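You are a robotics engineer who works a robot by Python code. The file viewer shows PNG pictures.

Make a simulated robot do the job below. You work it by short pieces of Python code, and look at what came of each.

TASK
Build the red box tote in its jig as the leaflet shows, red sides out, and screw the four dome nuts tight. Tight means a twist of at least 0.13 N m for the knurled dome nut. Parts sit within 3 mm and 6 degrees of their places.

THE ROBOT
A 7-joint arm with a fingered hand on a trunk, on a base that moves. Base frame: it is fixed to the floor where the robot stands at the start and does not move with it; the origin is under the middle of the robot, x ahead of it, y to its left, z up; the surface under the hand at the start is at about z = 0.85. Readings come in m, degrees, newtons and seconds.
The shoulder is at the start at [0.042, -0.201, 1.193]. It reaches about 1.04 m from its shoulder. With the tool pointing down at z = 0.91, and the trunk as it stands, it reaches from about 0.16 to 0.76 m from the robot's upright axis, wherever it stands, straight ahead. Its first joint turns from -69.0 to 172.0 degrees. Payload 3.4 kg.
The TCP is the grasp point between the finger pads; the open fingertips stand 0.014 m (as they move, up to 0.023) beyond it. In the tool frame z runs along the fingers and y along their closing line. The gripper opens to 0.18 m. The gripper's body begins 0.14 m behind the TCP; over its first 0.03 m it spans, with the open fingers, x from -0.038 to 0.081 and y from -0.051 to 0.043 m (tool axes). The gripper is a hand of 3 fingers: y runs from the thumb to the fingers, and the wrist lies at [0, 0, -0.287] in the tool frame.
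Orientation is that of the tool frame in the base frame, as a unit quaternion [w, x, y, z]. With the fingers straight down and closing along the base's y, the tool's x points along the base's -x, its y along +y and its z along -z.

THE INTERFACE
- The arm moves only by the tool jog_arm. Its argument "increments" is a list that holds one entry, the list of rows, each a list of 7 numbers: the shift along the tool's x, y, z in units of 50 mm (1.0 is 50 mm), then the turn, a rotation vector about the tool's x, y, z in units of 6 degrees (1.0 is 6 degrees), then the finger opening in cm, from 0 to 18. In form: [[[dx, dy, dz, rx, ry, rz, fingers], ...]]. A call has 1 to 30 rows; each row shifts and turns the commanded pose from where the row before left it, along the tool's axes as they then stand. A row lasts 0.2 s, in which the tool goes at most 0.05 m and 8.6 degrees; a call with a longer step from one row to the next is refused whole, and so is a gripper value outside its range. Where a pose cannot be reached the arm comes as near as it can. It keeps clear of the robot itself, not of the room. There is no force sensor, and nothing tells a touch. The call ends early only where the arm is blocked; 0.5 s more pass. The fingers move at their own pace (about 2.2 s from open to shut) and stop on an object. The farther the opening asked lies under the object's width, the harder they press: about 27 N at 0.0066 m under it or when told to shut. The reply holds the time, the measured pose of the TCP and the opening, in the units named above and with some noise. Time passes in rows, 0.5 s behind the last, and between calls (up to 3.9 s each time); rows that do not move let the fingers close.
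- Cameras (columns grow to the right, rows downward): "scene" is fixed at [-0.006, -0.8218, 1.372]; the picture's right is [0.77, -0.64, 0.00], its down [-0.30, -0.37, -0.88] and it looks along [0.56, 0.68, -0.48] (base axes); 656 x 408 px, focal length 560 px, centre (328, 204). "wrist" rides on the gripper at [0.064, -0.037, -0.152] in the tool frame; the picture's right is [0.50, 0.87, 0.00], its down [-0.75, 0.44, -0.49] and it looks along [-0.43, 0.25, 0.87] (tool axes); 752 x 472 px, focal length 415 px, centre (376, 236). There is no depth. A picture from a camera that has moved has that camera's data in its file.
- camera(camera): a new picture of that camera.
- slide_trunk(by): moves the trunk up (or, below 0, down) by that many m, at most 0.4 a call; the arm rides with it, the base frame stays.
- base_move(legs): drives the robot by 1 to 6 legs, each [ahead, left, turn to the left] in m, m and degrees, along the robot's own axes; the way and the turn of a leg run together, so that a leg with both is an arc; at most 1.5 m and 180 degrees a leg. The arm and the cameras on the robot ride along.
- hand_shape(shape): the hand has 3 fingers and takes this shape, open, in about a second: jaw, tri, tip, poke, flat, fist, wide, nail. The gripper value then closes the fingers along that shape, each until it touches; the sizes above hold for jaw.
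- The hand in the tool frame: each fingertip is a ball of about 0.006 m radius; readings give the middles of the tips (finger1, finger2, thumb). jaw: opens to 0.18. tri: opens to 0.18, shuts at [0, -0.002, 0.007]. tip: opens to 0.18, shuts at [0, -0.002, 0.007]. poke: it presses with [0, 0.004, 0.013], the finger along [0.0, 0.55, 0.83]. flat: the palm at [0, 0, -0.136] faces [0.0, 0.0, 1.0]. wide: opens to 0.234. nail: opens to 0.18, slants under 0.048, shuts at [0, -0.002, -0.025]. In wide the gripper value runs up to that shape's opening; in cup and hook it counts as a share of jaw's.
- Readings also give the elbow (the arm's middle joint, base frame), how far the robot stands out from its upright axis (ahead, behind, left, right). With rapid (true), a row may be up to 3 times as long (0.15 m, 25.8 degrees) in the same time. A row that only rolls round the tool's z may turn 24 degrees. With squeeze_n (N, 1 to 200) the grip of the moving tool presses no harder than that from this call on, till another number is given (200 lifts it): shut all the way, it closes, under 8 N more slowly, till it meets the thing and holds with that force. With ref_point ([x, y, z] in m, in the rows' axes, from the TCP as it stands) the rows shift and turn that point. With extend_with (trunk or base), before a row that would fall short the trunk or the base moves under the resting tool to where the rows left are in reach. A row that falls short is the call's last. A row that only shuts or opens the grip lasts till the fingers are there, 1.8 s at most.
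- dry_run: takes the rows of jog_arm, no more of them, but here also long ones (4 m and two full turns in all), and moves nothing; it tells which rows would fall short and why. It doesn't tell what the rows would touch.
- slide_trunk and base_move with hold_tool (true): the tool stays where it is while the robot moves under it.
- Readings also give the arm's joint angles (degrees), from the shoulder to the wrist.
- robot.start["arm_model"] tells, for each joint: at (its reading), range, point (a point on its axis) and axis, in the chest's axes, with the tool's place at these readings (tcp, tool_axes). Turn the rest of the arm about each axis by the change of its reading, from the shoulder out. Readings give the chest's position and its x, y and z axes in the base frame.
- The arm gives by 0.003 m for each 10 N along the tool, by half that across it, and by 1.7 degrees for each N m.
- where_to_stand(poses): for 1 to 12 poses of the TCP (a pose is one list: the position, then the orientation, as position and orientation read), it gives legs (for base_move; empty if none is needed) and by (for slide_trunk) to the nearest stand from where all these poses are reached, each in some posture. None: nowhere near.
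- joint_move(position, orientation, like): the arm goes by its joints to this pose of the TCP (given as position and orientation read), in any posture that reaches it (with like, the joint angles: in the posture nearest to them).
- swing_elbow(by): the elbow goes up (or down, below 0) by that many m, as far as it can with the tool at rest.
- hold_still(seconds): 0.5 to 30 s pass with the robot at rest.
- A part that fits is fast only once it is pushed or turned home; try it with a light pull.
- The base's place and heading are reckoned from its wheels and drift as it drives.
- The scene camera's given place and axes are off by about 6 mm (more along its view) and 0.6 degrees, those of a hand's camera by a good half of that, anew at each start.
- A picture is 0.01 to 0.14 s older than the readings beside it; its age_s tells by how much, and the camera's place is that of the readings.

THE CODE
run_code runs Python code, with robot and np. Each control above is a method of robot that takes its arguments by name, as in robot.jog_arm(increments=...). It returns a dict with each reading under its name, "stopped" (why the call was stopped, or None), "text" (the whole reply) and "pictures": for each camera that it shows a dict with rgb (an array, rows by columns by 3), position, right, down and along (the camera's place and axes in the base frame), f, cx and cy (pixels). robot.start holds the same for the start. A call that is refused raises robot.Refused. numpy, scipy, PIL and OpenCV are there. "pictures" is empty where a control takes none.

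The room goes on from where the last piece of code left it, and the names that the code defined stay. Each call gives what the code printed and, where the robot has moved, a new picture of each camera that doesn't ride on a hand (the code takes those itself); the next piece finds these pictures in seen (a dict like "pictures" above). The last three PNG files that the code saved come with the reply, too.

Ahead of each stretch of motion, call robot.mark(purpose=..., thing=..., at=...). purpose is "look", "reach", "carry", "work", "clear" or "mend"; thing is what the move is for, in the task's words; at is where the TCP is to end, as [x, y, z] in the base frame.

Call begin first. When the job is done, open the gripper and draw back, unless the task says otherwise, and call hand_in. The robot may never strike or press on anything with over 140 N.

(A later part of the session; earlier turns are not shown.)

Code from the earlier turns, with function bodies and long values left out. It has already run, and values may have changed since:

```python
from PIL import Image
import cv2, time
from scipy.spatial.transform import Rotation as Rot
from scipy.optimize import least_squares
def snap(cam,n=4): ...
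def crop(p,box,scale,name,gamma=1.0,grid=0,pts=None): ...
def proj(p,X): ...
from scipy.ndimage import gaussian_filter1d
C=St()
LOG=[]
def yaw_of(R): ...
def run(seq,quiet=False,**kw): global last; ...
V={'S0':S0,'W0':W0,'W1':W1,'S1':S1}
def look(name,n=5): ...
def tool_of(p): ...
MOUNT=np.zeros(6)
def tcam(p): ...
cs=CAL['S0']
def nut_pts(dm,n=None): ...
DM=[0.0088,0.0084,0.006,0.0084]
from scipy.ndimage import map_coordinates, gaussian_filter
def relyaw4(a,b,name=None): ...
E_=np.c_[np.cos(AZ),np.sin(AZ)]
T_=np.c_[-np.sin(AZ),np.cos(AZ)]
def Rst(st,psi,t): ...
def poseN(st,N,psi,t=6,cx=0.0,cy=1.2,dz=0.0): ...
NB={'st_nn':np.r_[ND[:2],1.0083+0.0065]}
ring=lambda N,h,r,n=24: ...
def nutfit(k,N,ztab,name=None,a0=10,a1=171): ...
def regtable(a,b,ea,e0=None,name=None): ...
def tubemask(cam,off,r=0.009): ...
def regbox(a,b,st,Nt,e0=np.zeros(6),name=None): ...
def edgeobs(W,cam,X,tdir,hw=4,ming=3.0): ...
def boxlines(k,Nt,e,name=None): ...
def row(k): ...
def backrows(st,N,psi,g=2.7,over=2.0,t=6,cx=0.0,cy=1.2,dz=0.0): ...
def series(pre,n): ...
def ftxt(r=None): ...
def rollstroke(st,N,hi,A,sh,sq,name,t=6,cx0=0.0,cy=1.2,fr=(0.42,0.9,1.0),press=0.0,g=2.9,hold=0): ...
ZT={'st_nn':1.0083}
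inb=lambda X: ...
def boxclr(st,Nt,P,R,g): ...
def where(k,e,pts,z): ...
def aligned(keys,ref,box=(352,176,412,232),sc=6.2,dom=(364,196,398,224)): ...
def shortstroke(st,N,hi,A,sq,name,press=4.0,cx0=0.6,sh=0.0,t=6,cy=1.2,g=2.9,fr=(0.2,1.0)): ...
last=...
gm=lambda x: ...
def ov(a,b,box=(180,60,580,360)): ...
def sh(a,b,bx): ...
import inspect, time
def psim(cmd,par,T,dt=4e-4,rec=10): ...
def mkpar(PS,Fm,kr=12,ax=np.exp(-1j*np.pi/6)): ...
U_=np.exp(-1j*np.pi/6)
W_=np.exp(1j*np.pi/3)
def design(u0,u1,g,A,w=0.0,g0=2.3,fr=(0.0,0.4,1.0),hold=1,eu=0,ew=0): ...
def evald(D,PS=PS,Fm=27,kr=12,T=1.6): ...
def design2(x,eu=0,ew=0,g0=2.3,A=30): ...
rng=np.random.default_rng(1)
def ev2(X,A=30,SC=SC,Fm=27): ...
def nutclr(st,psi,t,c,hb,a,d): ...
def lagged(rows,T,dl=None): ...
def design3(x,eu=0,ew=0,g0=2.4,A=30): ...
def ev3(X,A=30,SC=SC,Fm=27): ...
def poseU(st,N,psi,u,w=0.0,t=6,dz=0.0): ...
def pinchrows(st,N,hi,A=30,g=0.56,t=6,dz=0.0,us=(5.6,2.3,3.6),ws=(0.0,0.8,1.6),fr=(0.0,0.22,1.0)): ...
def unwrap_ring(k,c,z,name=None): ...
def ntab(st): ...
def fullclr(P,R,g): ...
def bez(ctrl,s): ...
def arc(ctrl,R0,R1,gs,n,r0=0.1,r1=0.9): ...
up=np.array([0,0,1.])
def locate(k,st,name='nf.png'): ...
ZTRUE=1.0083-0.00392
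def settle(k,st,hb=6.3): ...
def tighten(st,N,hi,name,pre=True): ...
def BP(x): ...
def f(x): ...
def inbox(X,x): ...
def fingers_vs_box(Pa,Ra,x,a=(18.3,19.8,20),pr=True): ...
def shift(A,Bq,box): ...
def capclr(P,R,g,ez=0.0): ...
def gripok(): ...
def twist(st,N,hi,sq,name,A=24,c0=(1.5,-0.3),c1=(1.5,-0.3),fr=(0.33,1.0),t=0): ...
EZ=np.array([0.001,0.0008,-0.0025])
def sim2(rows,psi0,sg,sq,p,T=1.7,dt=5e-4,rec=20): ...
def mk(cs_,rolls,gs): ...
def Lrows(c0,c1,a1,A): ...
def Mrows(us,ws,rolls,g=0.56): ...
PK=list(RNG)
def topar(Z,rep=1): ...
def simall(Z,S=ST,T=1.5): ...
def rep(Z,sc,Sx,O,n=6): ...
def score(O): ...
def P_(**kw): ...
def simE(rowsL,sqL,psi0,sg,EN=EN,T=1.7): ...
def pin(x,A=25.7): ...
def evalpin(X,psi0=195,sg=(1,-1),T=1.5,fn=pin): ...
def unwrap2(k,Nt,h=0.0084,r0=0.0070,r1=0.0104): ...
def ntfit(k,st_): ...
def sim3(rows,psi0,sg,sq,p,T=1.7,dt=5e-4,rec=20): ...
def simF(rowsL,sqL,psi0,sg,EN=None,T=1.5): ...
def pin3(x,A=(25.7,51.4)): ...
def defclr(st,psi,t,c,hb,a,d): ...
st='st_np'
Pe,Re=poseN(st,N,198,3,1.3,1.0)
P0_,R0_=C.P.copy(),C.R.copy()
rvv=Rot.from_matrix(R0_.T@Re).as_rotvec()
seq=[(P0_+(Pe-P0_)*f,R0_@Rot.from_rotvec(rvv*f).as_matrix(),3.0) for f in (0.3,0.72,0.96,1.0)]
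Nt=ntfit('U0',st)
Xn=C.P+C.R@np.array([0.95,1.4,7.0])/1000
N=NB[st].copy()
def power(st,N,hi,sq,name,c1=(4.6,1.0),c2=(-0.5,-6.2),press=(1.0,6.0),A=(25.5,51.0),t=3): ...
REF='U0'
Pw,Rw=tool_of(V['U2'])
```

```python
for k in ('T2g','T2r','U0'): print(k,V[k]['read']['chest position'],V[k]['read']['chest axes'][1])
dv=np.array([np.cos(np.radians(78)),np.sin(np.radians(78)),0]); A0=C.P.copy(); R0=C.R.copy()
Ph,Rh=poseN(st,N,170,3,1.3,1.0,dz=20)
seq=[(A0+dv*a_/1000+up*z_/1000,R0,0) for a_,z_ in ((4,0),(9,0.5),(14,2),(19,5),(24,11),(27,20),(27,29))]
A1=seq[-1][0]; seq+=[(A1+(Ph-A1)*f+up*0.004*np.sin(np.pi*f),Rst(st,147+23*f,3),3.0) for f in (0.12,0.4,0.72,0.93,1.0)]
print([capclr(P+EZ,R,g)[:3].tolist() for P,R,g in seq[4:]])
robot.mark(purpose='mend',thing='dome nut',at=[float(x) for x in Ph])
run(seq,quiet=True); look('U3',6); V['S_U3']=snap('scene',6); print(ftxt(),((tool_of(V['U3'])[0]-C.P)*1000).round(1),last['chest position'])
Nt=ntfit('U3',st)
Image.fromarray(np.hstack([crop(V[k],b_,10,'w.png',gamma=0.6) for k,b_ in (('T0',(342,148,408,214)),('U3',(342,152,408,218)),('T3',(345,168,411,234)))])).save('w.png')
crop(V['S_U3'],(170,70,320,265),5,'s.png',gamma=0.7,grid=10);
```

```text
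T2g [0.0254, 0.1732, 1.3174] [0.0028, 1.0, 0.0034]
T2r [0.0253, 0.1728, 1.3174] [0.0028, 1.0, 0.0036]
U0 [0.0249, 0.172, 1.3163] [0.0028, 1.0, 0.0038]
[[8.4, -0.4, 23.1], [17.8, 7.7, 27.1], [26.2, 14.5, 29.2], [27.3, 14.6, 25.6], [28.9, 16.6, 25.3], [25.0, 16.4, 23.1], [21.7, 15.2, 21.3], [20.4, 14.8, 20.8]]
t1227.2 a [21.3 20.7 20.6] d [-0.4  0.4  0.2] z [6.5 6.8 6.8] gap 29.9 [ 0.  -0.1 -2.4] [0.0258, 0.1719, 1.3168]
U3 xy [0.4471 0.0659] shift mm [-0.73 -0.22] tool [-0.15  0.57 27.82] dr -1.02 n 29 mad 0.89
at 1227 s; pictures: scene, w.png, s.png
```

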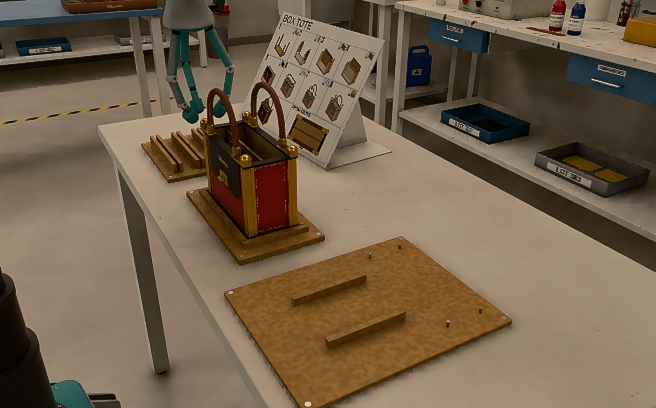

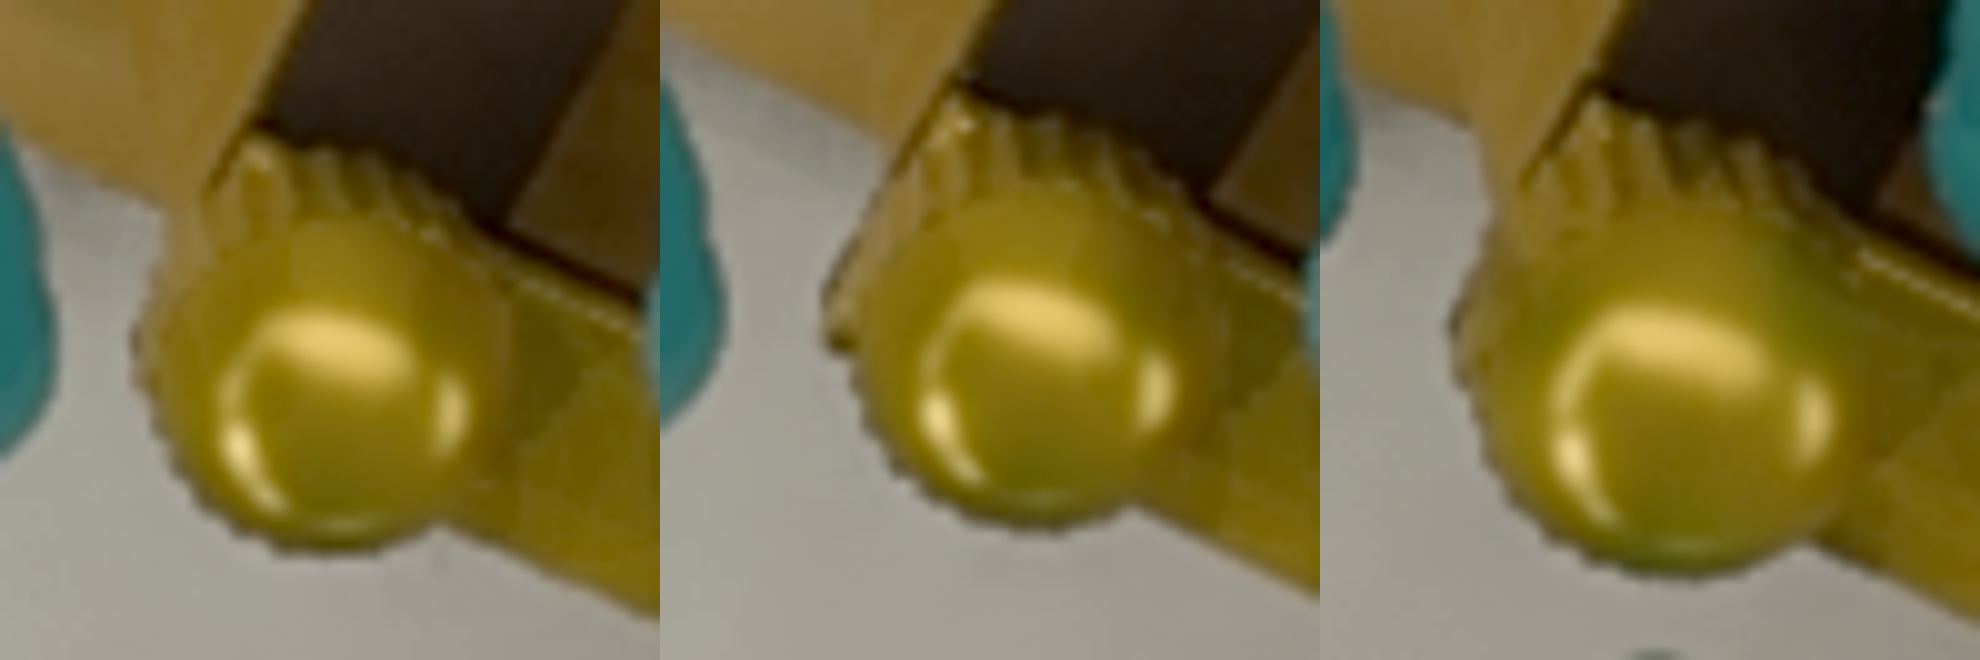

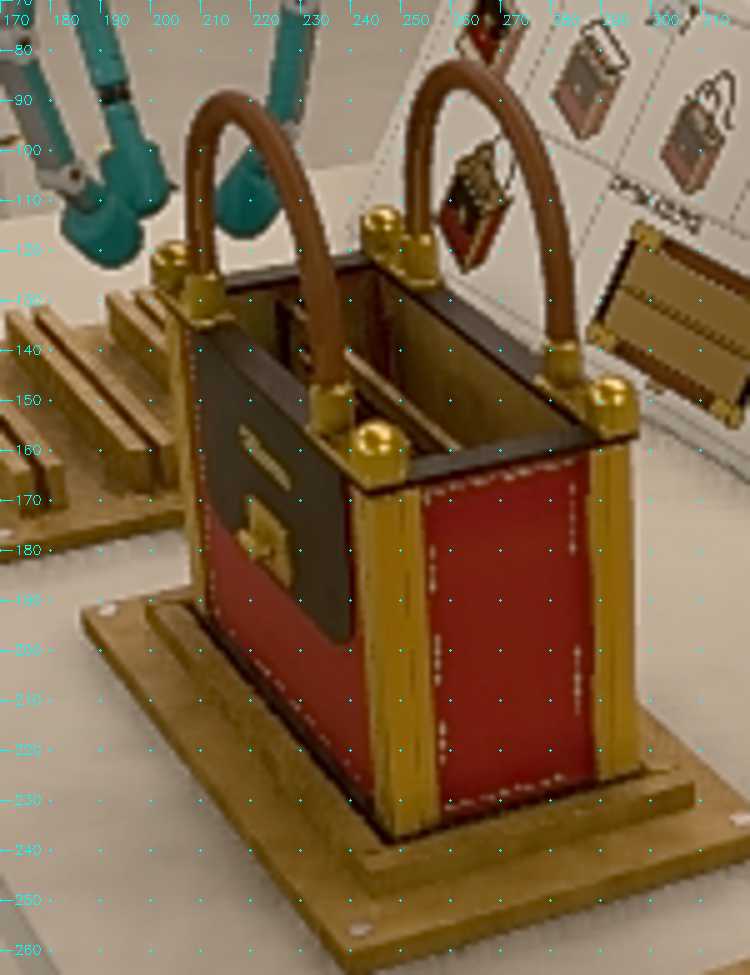

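```python
def domefit(k,st_,xy0=None):
    """nut axis from the brass/table outline (near side) and the brass/frame outline (far side)"""
    W=V[k]; tc=tcam(W); P,R=W['cmd']; z=ZTRUE-(tool_of(W)[0]-P)[2]; L=gaussian_filter(W['rgb'],(0.4,0.4,0)); pm=nut_pts(DM); xy=np.array(NB[st_][:2] if xy0 is None else xy0)
    sat=(L[...,0]-L[...,2])/(L[...,0]+L[...,2]+20); pr=lambda xy: proj(tc,(np.r_[xy,z]+pm-P)@R)
    for it in range(4):
        U=pr(xy); pts=[];ns=[]
        for a in np.radians(np.arange(0,360,4)):
            nn=np.array([np.cos(a),np.sin(a)]); h=U@nn; w=np.exp((h-h.max())/0.15); q=(w@U)/w.sum(); q=q+nn*(h.max()-q@nn); s_=np.arange(-5,5.01,0.1); Q=q+s_[:,None]*nn
            sa=map_coordinates(sat,[Q[:,1]-.5,Q[:,0]-.5],order=1); g_=map_coordinates(L[...,1]/(L[...,0]+1),[Q[:,1]-.5,Q[:,0]-.5],order=1); bl=map_coordinates(L[...,2],[Q[:,1]-.5,Q[:,0]-.5],order=1)
            if sa[-8:].mean()>0.15 or sa[:8].mean()<0.45 or g_.max()>1.15 or bl[-1]<60: continue
            i=np.argmax(bl>0.5*(bl[:8].mean()+bl[-8:].mean())); pts.append(Q[i]); ns.append(nn)
        pts=np.array(pts); ns=np.array(ns); s=least_squares(lambda y:((pr(y)@ns.T).max(0)-0.3-(pts*ns).sum(1))/0.3,xy,x_scale=0.001,loss='soft_l1',max_nfev=10); xy=s.x
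    return np.r_[xy,z],len(pts),np.median(np.abs(s.fun))
def wall(k,Nt):
    W=V[k]; tc=tcam(W); P,R=W['cmd']; tb=np.radians(np.arange(-90,270,0.25)); rows=[]
    for h in np.arange(0.0084,0,-0.00014):
        U=proj(tc,(Nt+np.c_[0.0085*np.cos(tb),0.0085*np.sin(tb),h+0*tb]-P)@R); rows.append(np.stack([map_coordinates(W['rgb'][...,j],[U[:,1]-.5,U[:,0]-.5],order=3) for j in range(3)],-1))
    for r in np.arange(0.0078,0.0098,0.00004):
        U=proj(tc,(Nt+np.c_[r*np.cos(tb),r*np.sin(tb),0.0084+0*tb]-P)@R); rows.append(np.stack([map_coordinates(W['rgb'][...,j],[U[:,1]-.5,U[:,0]-.5],order=3) for j in range(3)],-1))
    A=np.array(rows); a=(255*np.clip(A/190,0,1)**0.7).astype(np.uint8).copy()
    for x in range(0,1440,60): a[:6,x]=(255,0,255); a[58:62,x]=(255,0,255)
    cv2.putText(a,k,(4,24),0,0.6,(255,255,255),2)
    def ph(sig,lo,hi):
        m_=(tb>=np.radians(lo))&(tb<np.radians(hi)); s_=sig-gaussian_filter1d(sig,30); F=(s_[m_]*np.hanning(m_.sum())*np.exp(24j*tb[m_])).sum(); return round(np.degrees(np.angle(F))/24%15,1),round(abs(F)/m_.sum()*4,3)
    return a,ph(np.log(A[12:45,:,0]+10).mean(0),*SECT[0]),ph(-np.log(A[60:,:,2]+25).mean(0),*SECT[1])
SECT=((-20,60),(115,200)); ims=[]
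for k in ('T0','T1','T2r','T3','U0','U3'):
    Nt,n_,md=domefit(k,st); a,p1,p2=wall(k,Nt); ims.append(a); print(k,Nt.round(4),n_,round(md,2),'ribs',p1,'outline',p2)
Image.fromarray(np.vstack(ims)).save('w.png')
```

```text
T0 [0.447  0.0657 1.0074] 41 0.65 ribs (np.float64(1.2), np.float64(0.094)) outline (np.float64(14.0), np.float64(0.094))
T1 [0.4474 0.0663 1.0073] 44 0.73 ribs (np.float64(1.0), np.float64(0.151)) outline (np.float64(13.8), np.float64(0.071))
T2r [0.4478 0.0667 1.008 ] 49 0.96 ribs (np.float64(10.3), np.float64(0.08)) outline (np.float64(7.3), np.float64(0.092))
T3 [0.4474 0.0661 1.0071] 43 1.01 ribs (np.float64(8.2), np.float64(0.131)) outline (np.float64(7.6), np.float64(0.088))
U0 [0.4476 0.0656 1.0075] 28 1.08 ribs (np.float64(6.7), np.float64(0.067)) outline (np.float64(7.0), np.float64(0.057))
U3 [0.4477 0.0658 1.0068] 43 1.66 ribs (np.float64(11.7), np.float64(0.105)) outline (np.float64(13.6), np.float64(0.092))
at 1227 s; pictures: w.png
```

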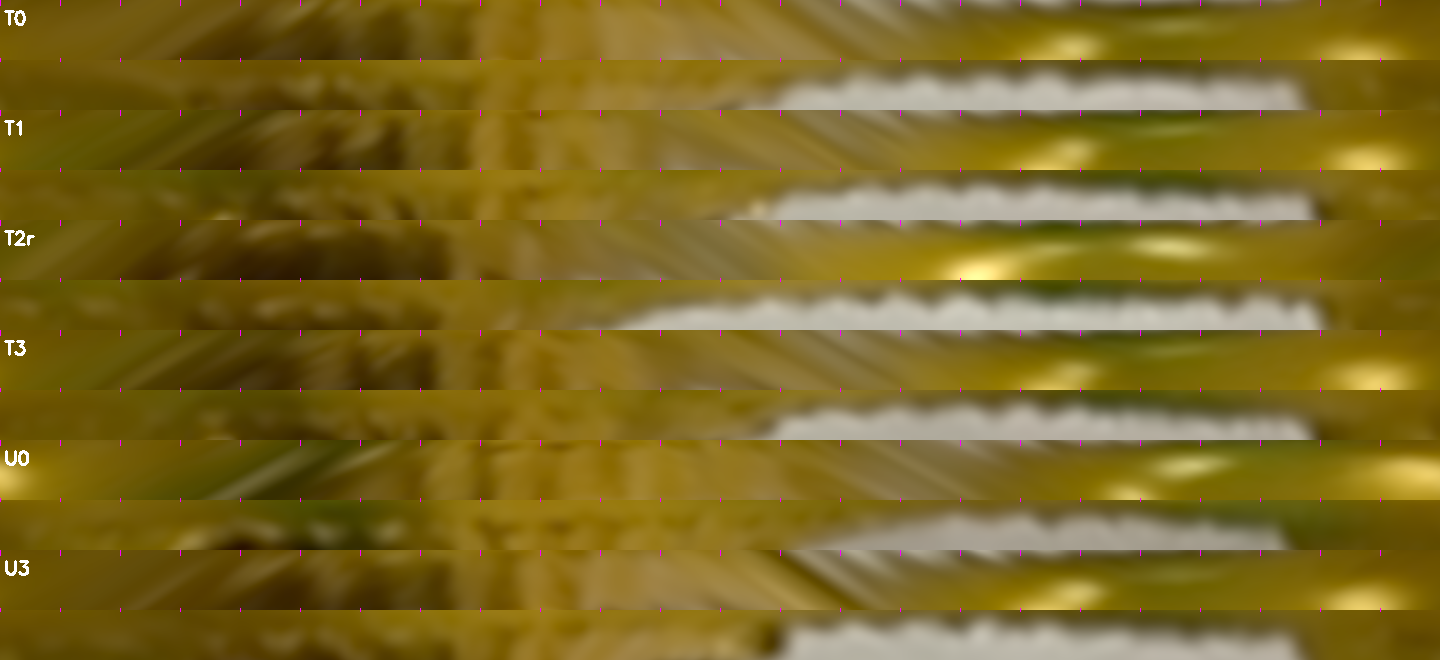

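```python
print([(i,LOG[i][3]['clock']) for i in (411,412,413,414,415,418,419,420,421,422)])
src=inspect.getsource(sim3).replace('def sim3','def sim4').replace("xa=xa+dt*(-Ft-6.7*xa)/0.5;","xw=xw+dt*(-Ft-6.7*xw)/0.5; vs_=vs_+dt*(-Ft-5.5*xs-0.5*vs_)/0.03; xs=xs+dt*vs_; xa=xw+xs;").replace("tch=a<0;","tch=a<0; xw=xb.copy(); xs=xb.copy(); vs_=xb.copy();")
exec(src)
def rowsL(c0,steps,nclose=5,n=12):
    r=[[c0.real,c0.imag,0,3.0,0]]+[[c0.real,c0.imag,0,0,0]]*nclose; r=[r[0]]*(6-len(r))+r+[[c.real,c.imag,A,0,z] for c,A,z in steps]
    return np.array(r+[r[-1]]*(n-len(r)),float)
def rowsM(us,ws,rolls,n=12):
    c=[u*U_+w*W_ for u,w in zip(us,ws)]; r=[[c[0].real,c[0].imag,0,2.5,0]]*5+[[x.real,x.imag,A,0.56,0] for x,A in zip(c,rolls)]; return np.array(r+[r[-1]]*(n-len(r)),float)
ST4={'E':(rowsL(0.8j,[(0.8j,15,0),(0.8j,34,0)]),134,(1,1),12),'I':(rowsL(-0.2+0.7j,[(1j,16,0),(1.3j,36,0)]),254,(1,1),12),'J':(rowsL(1.2j,[(1.9+1.2j,22,0),(4+1.2j,46,0)]),255,(1,1),13),
 'K':(rowsL(1+1.3j,[(1+1.3j,3,4),(1+1.3j,15,4)]),249,(1,1),17),'L':(rowsL(1.2+1.2j,[(1.1+1.1j,8,0),(0.9+1j,24,0)]),249,(1,1),12),'M':(rowsM((5.7,2.2,3.3),(0,0.8,1.6),(1,7,30)),255,(1,1),27),
 'P':(rowsM((5.8,2.3,3.4,3.5),(0,0.8,1.5,1.6),(1,7,26,30)),236,(-1,1),27),'R':(rowsL(1.65-0.68j,[(1.6-0.5j,8,0),(1.5-0.3j,24,0)]),242,(-1,1),15),'T':(rowsL(0.9+1j,[(1+0.8j,8,0),(1.2+0.5j,24,0)]),168,(1,-1),12),
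 'U':(rowsL(0.95+1.4j,[(4.6+1j,25.5,1),(-0.5-6.2j,51,6)]),198,(1,-1),13)}
def simall4(Z,S=ST4,T=2.2):
    n=len(Z); K=list(S); rp=lambda j: np.concatenate([np.repeat(np.array(S[k][j],float)[None],n,0) for k in K]); o=sim4(rp(0),rp(1),rp(2),rp(3),topar(Z,len(K)),T=T); return {k:o[:,i*n:(i+1)*n] for i,k in enumerate(K)}
def score4(O):
    q=lambda x,m,s:np.minimum(((x-np.array(m))/s)**2,9).reshape(len(x),-1).sum(1); j=158; S={}
    S['E']=q(O['E'][j,:,2:7],(12.2,12.4,11.1,-4.4,-3.9),1.1); S['K']=0.4*q(O['K'][j,:,2:7],(12.4,13.3,9.2,-4,-2.9),1.3); S['I']=0.5*q(O['I'][j,:,5:7],(-3.7,-4.8),1.0)
    S['L']=q(O['L'][j,:,2:7],(12.9,12.9,11.6,-2.2,-1.9),1.0); S['L1']=q(O['L'][-1,:,6],3.5,2.0); S['T']=q(O['T'][j,:,2:7],(13.9,11.5,11,-3.8,-1.2),1.0)
    S['M']=q(O['M'][j,:,2:7],(15.3,8.8,12.3,-1.8,-3.8),1.2)
    S['J']=np.clip((O['J'][j:j+15,:,2:5].mean(2).min(0)-5)*1.2,0,8); S['P']=np.clip((8-O['P'][j+20:j+35,:,5].max(0)),0,8); S['R']=np.clip((8-O['R'][j:j+15,:,5].max(0)),0,8)
    S['U']=np.clip((O['U'][j:j+15,:,2].min(0)-1)*0.8,0,8)+np.clip(O['U'][j,:,5]+7,0,8)
    return sum(S.values()),S
RNG=dict(mu=(0.12,1.3),v0=(1,150),k0=(0.6,2.5),kr=(0.2,2),ct=(0.04,0.3),lev=(60,300),ta=(0.05,20),tl=(0.3,50),fs=(0.6,2),W=(2,10),kz=(1.5,3.0),tr=(0.05,0.8),nt=(1.01,3.0))
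LO=np.log([RNG[k][0] for k in PK]); HI=np.log([RNG[k][1] for k in PK])
def rep4(Z,sc,Sx,O,n=5):
    for i in np.argsort(sc)[:n]: print('%.1f'%sc[i],' '.join('%s %.2f'%(k,v[i]) for k,v in topar(Z).items()),'|',' '.join('%s:%.0f'%(k,v[i]) for k,v in Sx.items()),'| pk',' '.join('%s %.2f'%(k,O[k][:,i,0].max()) for k in 'ETU'))
t0=time.time(); Z=rng.random((400,len(PK))); O=simall4(Z); sc,Sx=score4(O); ALLZ,ALLS=Z,sc; rep4(Z,sc,Sx,O,4)
el=ALLZ[np.argsort(ALLS)[:25]]; Z=np.clip(el[rng.integers(len(el),size=400)]+rng.standard_normal((400,len(PK)))*0.13,0,1)
O=simall4(Z); sc,Sx=score4(O); ALLZ=np.vstack([ALLZ,Z]); ALLS=np.r_[ALLS,sc]; print(round(time.time()-t0)); rep4(Z,sc,Sx,O,4)
```

```text
[(411, 1169.5), (412, 1171.4), (413, 1172.6), (414, 1174.6), (415, 1176.6), (418, 1183.6), (419, 1185.9), (420, 1187.3), (421, 1189.3), (422, 1191.7)]
50.7 mu 0.64 v0 16.50 k0 0.89 kr 1.19 ct 0.06 lev 68.86 ta 16.62 tl 0.74 fs 0.61 W 3.25 kz 2.35 tr 0.76 nt 1.81 | E:1 K:5 I:2 L:7 L1:3 T:0 M:3 J:8 P:7 R:8 U:8 | pk E 0.05 T 0.04 U 0.09
54.8 mu 0.26 v0 9.70 k0 1.93 kr 0.62 ct 0.14 lev 273.83 ta 0.30 tl 0.76 fs 1.21 W 3.30 kz 2.65 tr 0.20 nt 1.21 | E:1 K:4 I:0 L:15 L1:4 T:2 M:1 J:0 P:8 R:8 U:11 | pk E 0.07 T 0.08 U 0.09
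56.0 mu 0.38 v0 10.96 k0 0.84 kr 1.45 ct 0.22 lev 78.87 ta 7.90 tl 1.27 fs 0.70 W 5.43 kz 2.64 tr 0.16 nt 1.02 | E:0 K:3 I:1 L:9 L1:8 T:2 M:1 J:8 P:8 R:8 U:8 | pk E 0.07 T 0.07 U 0.10
56.3 mu 0.17 v0 2.18 k0 1.03 kr 0.46 ct 0.13 lev 79.87 ta 12.77 tl 2.57 fs 0.90 W 4.37 kz 1.90 tr 0.08 nt 1.32 | E:1 K:3 I:0 L:5 L1:9 T:6 M:2 J:8 P:8 R:8 U:6 | pk E 0.03 T 0.04 U 0.05
61
43.2 mu 0.28 v0 20.95 k0 1.96 kr 0.43 ct 0.14 lev 60.68 ta 5.96 tl 1.52 fs 1.23 W 3.88 kz 1.75 tr 0.35 nt 1.85 | E:2 K:4 I:1 L:8 L1:3 T:0 M:2 J:0 P:8 R:8 U:7 | pk E 0.07 T 0.07 U 0.11
44.9 mu 0.19 v0 8.76 k0 2.02 kr 0.41 ct 0.13 lev 287.76 ta 1.30 tl 0.39 fs 1.17 W 2.97 kz 1.50 tr 0.23 nt 1.65 | E:2 K:3 I:0 L:13 L1:3 T:1 M:3 J:0 P:8 R:8 U:2 | pk E 0.05 T 0.05 U 0.05
47.8 mu 0.33 v0 16.79 k0 1.52 kr 0.48 ct 0.06 lev 87.33 ta 2.20 tl 0.43 fs 0.62 W 2.30 kz 2.26 tr 0.07 nt 2.45 | E:2 K:5 I:1 L:9 L1:3 T:1 M:2 J:0 P:8 R:8 U:10 | pk E 0.04 T 0.05 U 0.07
49.8 mu 0.42 v0 13.74 k0 0.76 kr 0.66 ct 0.07 lev 182.97 ta 9.40 tl 50.00 fs 0.74 W 8.49 kz 2.35 tr 0.80 nt 1.70 | E:0 K:4 I:1 L:8 L1:3 T:1 M:2 J:8 P:8 R:8 U:7 | pk E 0.05 T 0.05 U 0.08
at 1227 s; pictures: none, as the robot has not moved
```

```python
t0=time.time()
for it in range(2):
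    el=ALLZ[np.argsort(ALLS)[:15]]; Z=np.clip(el[rng.integers(len(el),size=400)]+rng.standard_normal((400,len(PK)))*(0.1,0.07)[it],0,1)
    O=simall4(Z); sc,Sx=score4(O); ALLZ=np.vstack([ALLZ,Z]); ALLS=np.r_[ALLS,sc]
print(round(time.time()-t0)); rep4(Z,sc,Sx,O,6)
```

```text
59
40.5 mu 0.18 v0 8.98 k0 2.11 kr 0.37 ct 0.13 lev 280.61 ta 2.40 tl 0.30 fs 1.02 W 2.87 kz 1.55 tr 0.21 nt 1.73 | E:2 K:4 I:0 L:10 L1:3 T:1 M:4 J:0 P:8 R:8 U:0 | pk E 0.05 T 0.05 U 0.05
40.7 mu 0.20 v0 9.90 k0 1.94 kr 0.35 ct 0.12 lev 234.99 ta 1.17 tl 0.30 fs 1.05 W 2.62 kz 1.52 tr 0.27 nt 1.48 | E:1 K:4 I:0 L:11 L1:4 T:1 M:4 J:0 P:8 R:8 U:0 | pk E 0.05 T 0.05 U 0.05
41.0 mu 0.18 v0 10.42 k0 1.76 kr 0.72 ct 0.17 lev 279.52 ta 1.27 tl 0.30 fs 1.13 W 3.01 kz 1.59 tr 0.20 nt 1.83 | E:1 K:4 I:0 L:12 L1:3 T:1 M:1 J:2 P:8 R:8 U:0 | pk E 0.05 T 0.05 U 0.05
43.7 mu 0.31 v0 17.11 k0 0.80 kr 0.51 ct 0.04 lev 291.22 ta 6.10 tl 29.88 fs 0.68 W 10.00 kz 2.28 tr 0.76 nt 1.54 | E:1 K:5 I:1 L:6 L1:2 T:0 M:2 J:8 P:3 R:8 U:7 | pk E 0.03 T 0.04 U 0.06
43.7 mu 0.26 v0 21.61 k0 2.17 kr 0.45 ct 0.15 lev 60.00 ta 5.63 tl 0.80 fs 1.35 W 3.46 kz 1.76 tr 0.37 nt 1.80 | E:1 K:4 I:1 L:9 L1:2 T:0 M:3 J:0 P:8 R:8 U:8 | pk E 0.07 T 0.07 U 0.10
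45.1 mu 0.24 v0 12.37 k0 1.95 kr 0.46 ct 0.14 lev 60.00 ta 7.90 tl 3.12 fs 1.14 W 3.93 kz 1.93 tr 0.41 nt 1.75 | E:2 K:3 I:1 L:3 L1:5 T:2 M:2 J:0 P:8 R:8 U:10 | pk E 0.06 T 0.07 U 0.09
at 1227 s; pictures: none, as the robot has not moved
```

```python
def hb_of(k,ref):
    W=V[k]; Pw,Rw=tool_of(W); e=(Pw-W['cmd'][0])*1000-(tool_of(V[ref])[0]-V[ref]['cmd'][0])*1000; r=W['read']; ft=np.array(r['fingertips']); B_=Pw+ft@Rw.T
    print('%-4s t%.1f cmdz %.1f give %s ball h %s a %s chest %s'%(k,r['clock'],W['cmd'][0][2]*1000,e.round(1),((B_[:,2]-ZTRUE)*1000).round(1),((ft[:,:2]*E_).sum(1)*1000).round(1),np.array(r['chest position'])))
for k in ('H1','H2','H3','H4','H5','H6','H7'):
    if k in V: hb_of(k,'H1')
for k in ('K0','K1g','K1','L0','L1','Lr'):
    if k in V: hb_of(k,'K1')
for k in ('I0','Ig0','Ir','J0','Jg'):
    if k in V: hb_of(k,'I0')
for k in ('M0','Mg','Mr'): hb_of(k,'M0')
for k in ('R0','R1g'): hb_of(k,'R0')
for k in ('T1','T2g','T2r','U0','U1g','U2'): hb_of(k,'U0')
print([k for k in V if k[0] in 'HK'])
```

```text
H1   t1161.9 cmdz 1021.7 give [0. 0. 0.] ball h [10.3  6.6  6.5] a [22.3 21.  21. ] chest [0.0243 0.1685 1.3127]
H2   t1163.3 cmdz 1021.7 give [-0.1 -0.3 -0.5] ball h [9.2 7.4 7.8] a [13.4 14.1 10.6] chest [0.0243 0.1683 1.3127]
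H3   t1164.1 cmdz 1017.7 give [-0.1  0.1  2.6] ball h [8.1 6.2 6.6] a [12.2 14.   9.3] chest [0.0246 0.1696 1.3128]
H4   t1165.0 cmdz 1017.3 give [-0.3  0.3  3.1] ball h [8.8 5.9 6.8] a [11.7 14.8  9.3] chest [0.0245 0.1701 1.3128]
H5   t1165.8 cmdz 1016.8 give [0.8 1.9 2.6] ball h [8.  3.5 6. ] a [10.5 15.1  9.3] chest [0.0245 0.1698 1.3124]
H6   t1166.7 cmdz 1016.9 give [-2.6 -3.2  0.7] ball h [7.7 5.4 6.2] a [-2.8  6.4  9.3] chest [0.0225 0.1665 1.313 ]
H7   t1168.2 cmdz 1022.2 give [-0.3 -0.7  1.5] ball h [11.6  8.8  8.6] a [22.1 20.  21.4] chest [0.0252 0.1696 1.3124]
K0   t1183.6 cmdz 1022.0 give [-0.2 -0.1  0.7] ball h [11.   8.1  8.1] a [21.8 21.3 20.5] chest [0.0257 0.1687 1.3157]
K1g  t1185.9 cmdz 1018.0 give [-1.2  1.   2.7] ball h [8.4 6.8 7.2] a [12.  12.9  8.6] chest [0.0233 0.1702 1.3166]
K1   t1187.3 cmdz 1021.9 give [0. 0. 0.] ball h [9.3 6.7 7.7] a [21.8 21.  21. ] chest [0.0245 0.1703 1.3164]
L0   t1189.3 cmdz 1022.3 give [1.9 0.4 0.7] ball h [10.7  7.6  8.8] a [12.7 12.7 11.4] chest [0.0244 0.1704 1.3164]
L1   t1189.8 cmdz 1022.3 give [-0.1  0.3  0.9] ball h [10.3  8.3  9.7] a [13.5 12.8 10.3] chest [0.0243 0.1708 1.3164]
Lr   t1191.7 cmdz 1022.3 give [ 0.6  0.5 -1.1] ball h [9.2 4.3 6.7] a [20.6 20.8 19.6] chest [0.0237 0.1702 1.3155]
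I0   t1169.5 cmdz 1023.7 give [0. 0. 0.] ball h [11.3  9.6  7.3] a [20.4 20.  21.5] chest [0.0251 0.1696 1.3124]
Ig0  t1171.4 cmdz 1023.7 give [0.  0.9 1.9] ball h [13.7 11.9 12.9] a [ 9.4 12.5  9.6] chest [0.0247 0.1699 1.3125]
Ir   t1172.6 cmdz 1023.7 give [-0.2  0.6  0.3] ball h [12.5  8.4  9.9] a [21.3 21.4 21.1] chest [0.0251 0.1699 1.3124]
J0   t1174.6 cmdz 1022.5 give [-1.  -0.8 -0.2] ball h [11.1  8.   6.9] a [19.6 20.7 21.1] chest [0.0252 0.1697 1.3124]
Jg   t1176.6 cmdz 1022.2 give [-0.4  2.  -0. ] ball h [10.9 11.5 11.3] a [2.6 2.5 3.5] chest [0.024  0.1722 1.3158]
M0   t1193.3 cmdz 1021.2 give [0. 0. 0.] ball h [7.9 5.2 4.6] a [18.3 19.2 18.8] chest [0.0243 0.1703 1.3174]
Mg   t1194.4 cmdz 1021.1 give [ 0.1 -0.4 -0.7] ball h [6.  7.  5.4] a [14.9  8.3 11.8] chest [0.0243 0.1699 1.3174]
Mr   t1196.0 cmdz 1021.1 give [ 0.3 -0.5 -0.2] ball h [7.9 4.8 5.1] a [20.2 19.2 19.6] chest [0.0243 0.1702 1.3174]
R0   t1207.0 cmdz 1018.7 give [0. 0. 0.] ball h [5.  6.3 5.3] a [22.1 21.6 21.2] chest [0.0253 0.1697 1.3178]
R1g  t1208.8 cmdz 1018.7 give [-0.8 -3.  -2.1] ball h [7.7 5.5 6.9] a [-4.4  1.7  2.2] chest [0.0231 0.1671 1.3126]
T1   t1214.2 cmdz 1020.7 give [0.1 0.2 0.1] ball h [7.4 5.5 4.7] a [21.4 20.5 21.5] chest [0.0253 0.1726 1.3174]
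T2g  t1216.3 cmdz 1020.7 give [ 0.2  0.5 -0.8] ball h [6.5 4.5 5.5] a [13.5 11.1 10.6] chest [0.0254 0.1732 1.3174]
T2r  t1217.6 cmdz 1020.7 give [ 0.1  0.4 -0.6] ball h [7.4 4.5 5.2] a [21.2 21.8 21.3] chest [0.0253 0.1728 1.3174]
U0   t1220.4 cmdz 1021.1 give [0. 0. 0.] ball h [7.3 7.2 5.8] a [20.3 21.8 21.3] chest [0.0249 0.172  1.3163]
U1g  t1222.7 cmdz 1015.3 give [1.  7.6 4.1] ball h [11.6  9.6  8.8] a [-4.   0.5  4.4] chest [0.0263 0.1773 1.3171]
U2   t1222.7 cmdz 1015.3 give [-1.7  9.6  3.5] ball h [11.1  9.1  8.3] a [-4.   0.5  4.4] chest [0.0263 0.1773 1.3171]
['H0', 'H1', 'H2', 'H3', 'H4', 'K0', 'H0_', 'H296', 'H292', 'H288', 'H5', 'H6', 'H7', 'H8', 'K1g', 'K1']
at 1227 s; pictures: none, as the robot has not moved
```

```python
Sx_=snap('scene',16); Pw,Rw=tool_of(V['U3']); ft=np.array(last['fingertips']); Bw=Pw+np.array([np.r_[21.5*e_,7.0] for e_ in E_])/1000@Rw.T
def sph(c,r=0.006):
    d_=c-cs['position']; d_/=np.linalg.norm(d_); a_=np.cross(d_,[0,0,1.]); a_/=np.linalg.norm(a_); b_=np.cross(d_,a_); t_=np.radians(np.arange(0,360,30)); return c+r*(np.outer(np.cos(t_),a_)+np.outer(np.sin(t_),b_))
Nw=np.r_[NB[st][:2]+(Pw-C.P)[:2]+[0.0005,0],ZTRUE]
pts=np.vstack([sph(b_) for b_ in Bw]+[ring(Nw,0.0,0.0088)[::2],ring(Nw,0.0084,0.0088)[::2],[Nw+[0,0,0.0144]]])
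off=np.array([-0.3,-1.7])
a=crop(Sx_,(178,92,232,142),16,'a.png',gamma=0.7); b_=crop(Sx_,(178,92,232,142),16,'a.png',gamma=0.7,pts=proj(cs,pts)+off); Image.fromarray(np.hstack([a,b_])).save('a.png')
print((Bw[:,2]-ZTRUE)*1000, Pw, np.array(last['position']), MOUNT)
```

```text
[28.4214 26.9294 26.4724] [0.4465 0.0675 1.0386] [0.4467 0.0684 1.0408] [ 0.0022 -0.0013 -0.0023  0.001  -0.0039  0.0039]
at 1227 s; pictures: a.png
```

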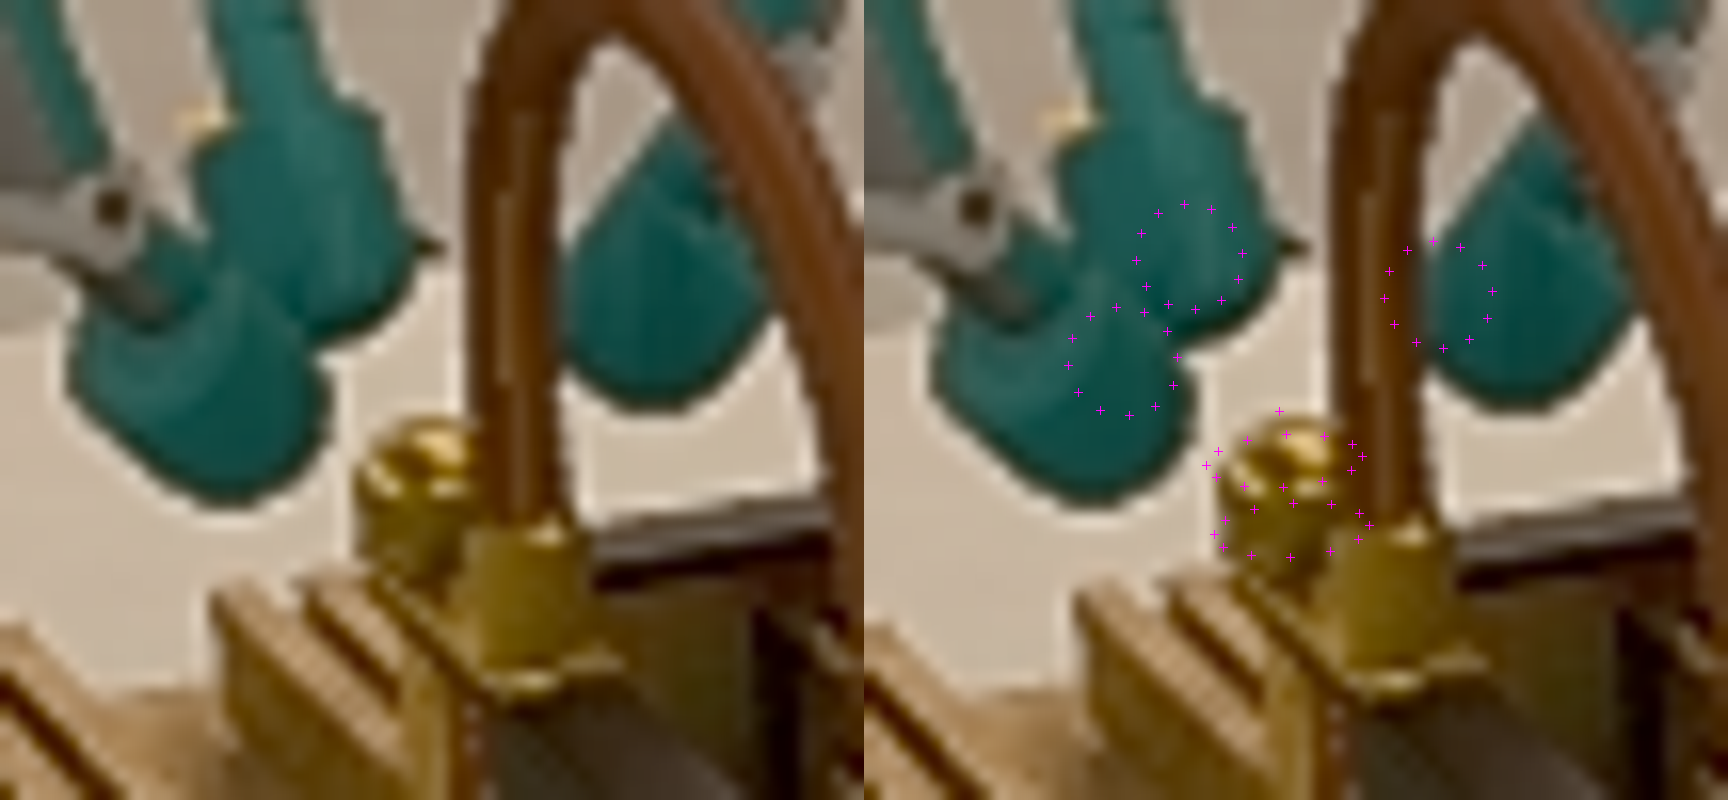

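```python
def twist2(st,N,hi,sq,name,A=24,c0=(0.9,1.0),c1=(1.2,0.5),t=6,fr=(0.33,0.92,1.0),press=0.0,pre=()):
    c0=np.array(c0); c1=np.array(c1); P,R=poseN(st,N,hi,t,*c0)
    seq=list(pre)+[(P,R,0)]+[poseN(st,N,hi-A*f,t,*(c0+(c1-c0)*f),dz=-press*min(1,2*f))+(0,) for f in fr]
    robot.mark(purpose='work',thing='dome nut',at=[float(x) for x in seq[-1][0]])
    run(seq,quiet=True,rapid=True,squeeze_n=sq); look(name+'g',1); print(ftxt()); ok=gripok()
    if ok:
        run([(C.P+up*press/1000,C.R,3.0)],quiet=True); look(name+'r',5); print(ftxt()); relyaw4(name+'g',name+'r')
    else: print('grip is off: not opening'); look(name+'r',2)
    Image.fromarray(np.hstack([crop(V[k],(300,130,460,270),4,'w.png',gamma=0.7) for k in(name+'g',name+'r')])).save('w.png'); return ok
def phase(k,st_):
    Nt,n_,md=domefit(k,st_); a,p1,p2=wall(k,Nt); print(k,'psi %.0f'%(yaw_of(V[k]['cmd'][1])%360),Nt.round(4),'ribs',*map(float,p1),'outline',*map(float,p2)); return a
ZT[st]=1.0072; NB[st]=np.array([0.4481,0.0662,ZT[st]+0.0072]); N=NB[st].copy(); Pe,Re=poseN(st,N,168,6,0.9,1.0); P0_,R0_=C.P.copy(),C.R.copy(); rvv=Rot.from_matrix(R0_.T@Re).as_rotvec()
seq=[(P0_+(Pe-P0_)*f,R0_@Rot.from_rotvec(rvv*f).as_matrix(),3.0) for f in (0.3,0.68,0.92,1.0)]
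robot.mark(purpose='reach',thing='dome nut',at=[float(x) for x in Pe])
run(seq,quiet=True); look('X0',5); print(((tool_of(V['X0'])[0]-C.P)*1000).round(1)); a0=phase('X0',st)
Nt=domefit('X0',st)[0]; q=C.R.T@(np.r_[Nt[:2],N[2]]-C.P)*1000; print('nut in tool',q.round(1))
if np.hypot(q[0]-0.5,q[1]-1.0)<1.2:
    ok=twist2(st,N,168,12,'X1'); a1=phase('X1r',st); phase('T2r',st);
```

```text
[ 1.9  0.3 -3. ]
X0 psi 168 [0.4475 0.0655 1.0074] ribs 11.7 0.143 outline 13.8 0.086
nut in tool [0.4 1.8 7. ]
t1230.6 a [13.9 12.4 10.4] d [-3.7 -3.8  0.2] z [7.1 6.2 5.9] gap 13.7
circle [1.4 2.1] R 12.6
t1232.0 a [22.  21.3 21.3] d [-0.5 -0.7  0.1] z [8.1 7.1 7.2] gap 29.7
X1g X1r 6126 1522 dP [-0.04 -0.65 -0.54] drot [-0.048 -0.095 -0.254] mad 0.66 -> raw 0.15, corrected 0.12 Nm
X1r psi 144 [0.4468 0.0659 1.0055] ribs 13.4 0.066 outline 12.0 0.081
T2r psi 144 [0.4478 0.0667 1.008 ] ribs 10.3 0.079 outline 7.3 0.092
at 1232 s; pictures: scene, w.png
```

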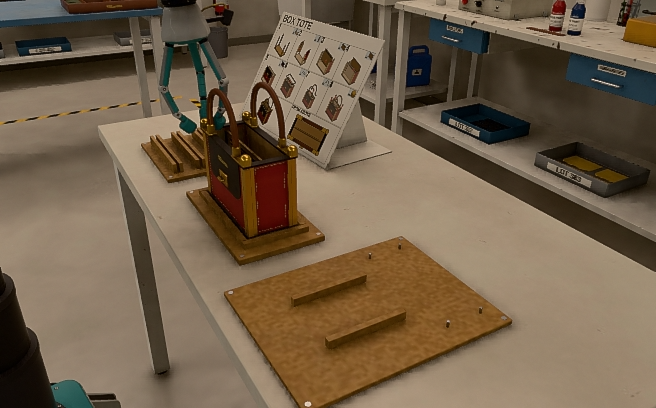

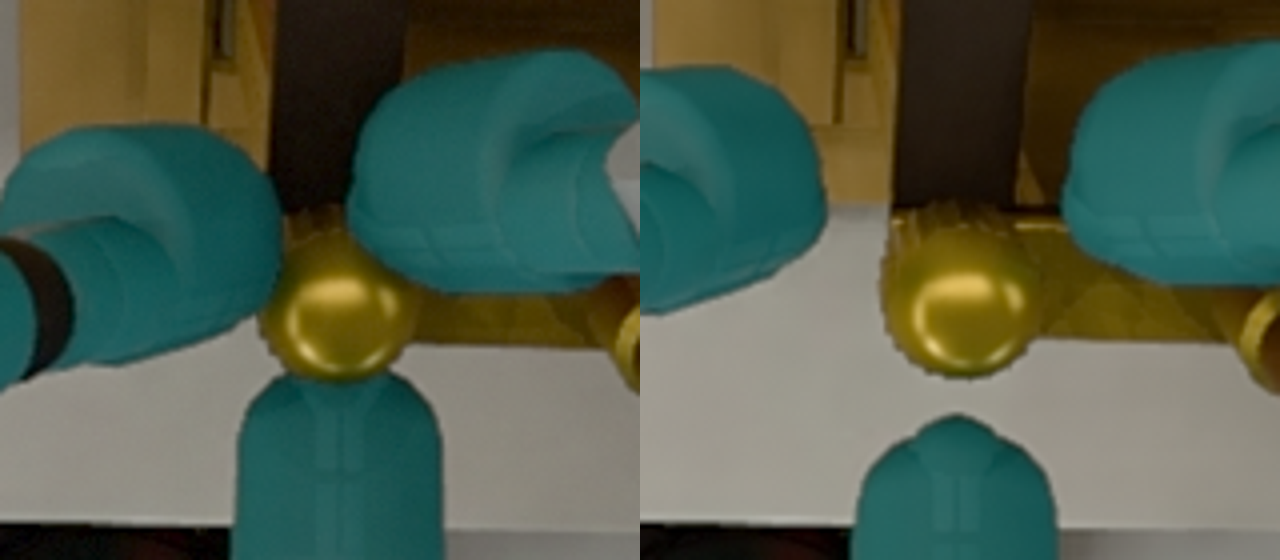

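```python
ST5={k:ST4[k] for k in 'EKLM'}; ST5['X']=(rowsL(0.7+1.6j,[(0.8+1.5j,8,0),(1+1.2j,22,0),(1+1.1j,24,0)]),168,(1,-1),12)
def score5(O):
    q=lambda x,m,s:np.minimum(((x-np.array(m))/s)**2,9).reshape(len(x),-1).sum(1); j=158; S={}
    S['E']=q(O['E'][j,:,2:7],(12.2,12.4,11.1,-4.4,-3.9),1.1); S['K']=0.4*q(O['K'][j,:,2:7],(12.4,13.3,9.2,-4,-2.9),1.3); S['L']=0.6*q(O['L'][j,:,2:7],(12.9,12.9,11.6,-2.4,-2.3),1.0)
    S['M']=q(O['M'][j,:,2:7],(15.3,8.8,12.3,-1.8,-3.8),1.2)+q(O['M'][j,:,0],0.17,0.08); S['X']=q(O['X'][j+20,:,2:7],(13.9,12.4,10.6,-3.6,-3.4),0.9)+q(O['X'][j+20,:,0],0.11,0.02)
    return sum(S.values()),S
RNG=dict(mu=(0.25,1.3),v0=(0.3,30),k0=(1,4),kr=(0.3,3),ct=(0.04,0.3),lev=(100,200),ta=(0.2,20),tl=(3,50),fs=(0.7,1.3),W=(4,10),kz=(1.8,3.0),tr=(0.1,0.5),nt=(1.01,3.0))
LO=np.log([RNG[k][0] for k in PK]); HI=np.log([RNG[k][1] for k in PK]); t0=time.time()
Z=rng.random((500,len(PK))); O=simall4(Z,ST5,T=1.85); sc,Sx=score5(O); ALLZ,ALLS=Z,sc
for it in range(2):
    el=ALLZ[np.argsort(ALLS)[:30]]; Z=np.clip(el[rng.integers(len(el),size=400)]+rng.standard_normal((400,len(PK)))*0.1,0,1); O=simall4(Z,ST5,T=1.85); sc,Sx=score5(O); ALLZ=np.vstack([ALLZ,Z]); ALLS=np.r_[ALLS,sc]
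ENS=ALLZ[np.argsort(ALLS)[:24]]; print(round(time.time()-t0),np.sort(ALLS)[[0,23]].round(1),{k:np.percentile(v,[15,50,85]).round(2).tolist() for k,v in topar(ENS).items()})
CAND=dict(ST5); CAND['U']=ST4['U']
for sq in (9,12,15):
    for A in (32,40):
        for c1 in (1+0.5j,3+0.3j,4.5+0j): c0=0.7+0.8j; CAND['%d %d %s'%(sq,A,c1)]=(rowsL(c0,[(c0+(c1-c0)*f,A*f,0) for f in (0.4,0.94,1)]),144+A,(1,-1),sq)
O=simall4(ENS,CAND,T=1.85)
for k,o in O.items():
    pk=gaussian_filter1d(o[:,:,0],4,axis=0).max(0); print('%-16s peak'%k,np.percentile(pk,[10,50,90]).round(3),'end %.3f'%np.median(o[178,:,0]),'box %.1f'%np.median(o[:,:,1].max(0)),'a',np.median(o[178,:,2:5],0).round(1),'d',np.median(o[178,:,5:7],0).round(1))
```

```text
32 [8.5 9.6] {'mu': [0.45, 0.5, 0.55], 'v0': [0.4, 0.6, 1.3], 'k0': [2.38, 2.59, 2.82], 'kr': [2.43, 2.99, 3.0], 'ct': [0.2, 0.23, 0.26], 'lev': [107.6, 117.66, 144.91], 'ta': [4.97, 7.61, 13.53], 'tl': [3.16, 5.24, 9.31], 'fs': [0.72, 0.75, 0.81], 'W': [6.51, 7.2, 7.9], 'kz': [2.65, 2.96, 3.0], 'tr': [0.18, 0.27, 0.32], 'nt': [2.21, 2.83, 3.0]}
E                peak [0.133 0.146 0.159] end 0.106 box 0.3 a [11.8 12.9 11.6] d [-3.7 -4.1]
K                peak [0.115 0.127 0.146] end 0.099 box 0.4 a [14.3 11.6 11.2] d [-2.3 -2.4]
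L                peak [0.125 0.142 0.16 ] end 0.109 box 0.4 a [13.8 11.9 11.4] d [-3.1 -3.1]
M                peak [0.167 0.191 0.209] end 0.124 box 0.5 a [15.   8.3 13. ] d [-2.2 -2.8]
X                peak [0.118 0.134 0.15 ] end 0.111 box 0.3 a [13.7 12.3 11.1] d [-3.2 -3.1]
U                peak [0.144 0.165 0.199] end 0.094 box 1.0 a [12.7 10.8 13.9] d [-2.5 -1.3]
9 32 (1+0.5j)    peak [0.117 0.138 0.154] end 0.112 box 0.3 a [12.8 12.4 11.7] d [-3.6 -3.6]
9 32 (3+0.3j)    peak [0.111 0.128 0.147] end 0.106 box 1.2 a [13.5 12.1 11.4] d [-3.8 -2.9]
9 32 (4.5+0j)    peak [0.107 0.124 0.142] end 0.102 box 2.6 a [13.7 12.1 11.3] d [-3.8 -2.7]
9 40 (1+0.5j)    peak [0.118 0.14  0.165] end 0.117 box 0.4 a [12.6 12.4 11.7] d [-4.  -3.9]
9 40 (3+0.3j)    peak [0.116 0.135 0.155] end 0.112 box 1.5 a [13.1 12.4 11.2] d [-4.4 -3.2]
9 40 (4.5+0j)    peak [0.113 0.131 0.15 ] end 0.109 box 2.9 a [13.2 12.4 11.1] d [-4.4 -3. ]
12 32 (1+0.5j)   peak [0.136 0.15  0.165] end 0.120 box 0.3 a [12.7 12.1 11.8] d [-3.8 -4. ]
12 32 (3+0.3j)   peak [0.127 0.144 0.165] end 0.119 box 0.9 a [13.5 11.7 11.5] d [-4.1 -3.6]
12 32 (4.5+0j)   peak [0.123 0.139 0.16 ] end 0.114 box 2.3 a [13.7 11.7 11.4] d [-4.  -3.3]
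12 40 (1+0.5j)   peak [0.143 0.16  0.176] end 0.127 box 0.4 a [12.2 12.2 11.7] d [-4.4 -4.8]
12 40 (3+0.3j)   peak [0.133 0.151 0.173] end 0.122 box 1.4 a [13.  12.  11.4] d [-4.6 -4.1]
12 40 (4.5+0j)   peak [0.128 0.146 0.167] end 0.119 box 2.7 a [13.2 12.  11.2] d [-4.6 -3.8]
15 32 (1+0.5j)   peak [0.143 0.156 0.172] end 0.123 box 0.3 a [12.9 11.8 11.7] d [-4.  -4.2]
15 32 (3+0.3j)   peak [0.143 0.16  0.178] end 0.129 box 0.7 a [13.5 11.3 11.6] d [-4.3 -4.2]
15 32 (4.5+0j)   peak [0.139 0.155 0.178] end 0.124 box 2.0 a [13.8 11.3 11.4] d [-4.3 -3.9]
15 40 (1+0.5j)   peak [0.153 0.168 0.184] end 0.128 box 0.4 a [12.2 11.9 11.6] d [-4.6 -5.1]
15 40 (3+0.3j)   peak [0.15  0.167 0.187] end 0.131 box 1.2 a [12.9 11.6 11.4] d [-4.8 -4.8]
15 40 (4.5+0j)   peak [0.144 0.162 0.184] end 0.128 box 2.5 a [13.2 11.6 11.3] d [-4.9 -4.5]
at 1232 s; pictures: none, as the robot has not moved
```

```python
def windback(st,N,psi,t,c0,fr=(0.3,0.72,0.96,1.0),g=3.0):
    Pe,Re=poseN(st,N,psi,t,*c0); P0_,R0_=C.P.copy(),C.R.copy(); rvv=Rot.from_matrix(R0_.T@Re).as_rotvec()
    robot.mark(purpose='reach',thing='dome nut',at=[float(x) for x in Pe])
    run([(P0_+(Pe-P0_)*f,R0_@Rot.from_rotvec(rvv*f).as_matrix(),g) for f in fr],quiet=True,rapid=True)
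def intool(k,st_):
    Nt=domefit(k,st_)[0]; P,R=V[k]['cmd']; q=R.T@(np.r_[Nt[:2],NB[st_][2]]-P)*1000; print('nut in tool',q.round(1),'ez %.1f'%((tool_of(V[k])[0]-P)[2]*1000)); return q,Nt
NB[st]=np.array([0.4478,0.0657,1.0071+0.0063]); N=NB[st].copy()
windback(st,N,176,4,(0.8,0.8)); look('Y0',5); phase('Y0',st); q,Nt=intool('Y0',st)
if np.hypot(q[0]-0.4,q[1]-0.8)<1.2:
    ok=twist2(st,N,176,16,'Y1',A=32,c0=(0.8,0.8),c1=(2.0,0.3),t=4,fr=(0.38,0.94,1.0)); phase('Y1r',st);
```

```text
Y0 psi 176 [0.4474 0.0656 1.0074] ribs 10.6 0.173 outline 13.7 0.088
nut in tool [0.4 1.  7. ] ez -3.0
t1235.5 a [13.1  9.9 11.3] d [-5.6 -4.6 -0.5] z [7.5 5.9 6.1] gap 14.9
circle [2.2 0.4] R 12.0
t1236.9 a [21.7 20.6 20.5] d [-0.2 -0.  -0.9] z [7.8 6.8 6.7] gap 30.1
Y1g Y1r 6053 1115 dP [-0.12 -0.99  0.7 ] drot [ 0.073  0.025 -0.026] mad 0.61 -> raw 0.02, corrected -0.02 Nm
Y1r psi 144 [0.447  0.0656 1.0064] ribs 13.4 0.061 outline 11.7 0.07
at 1237 s; pictures: scene, w.png
```

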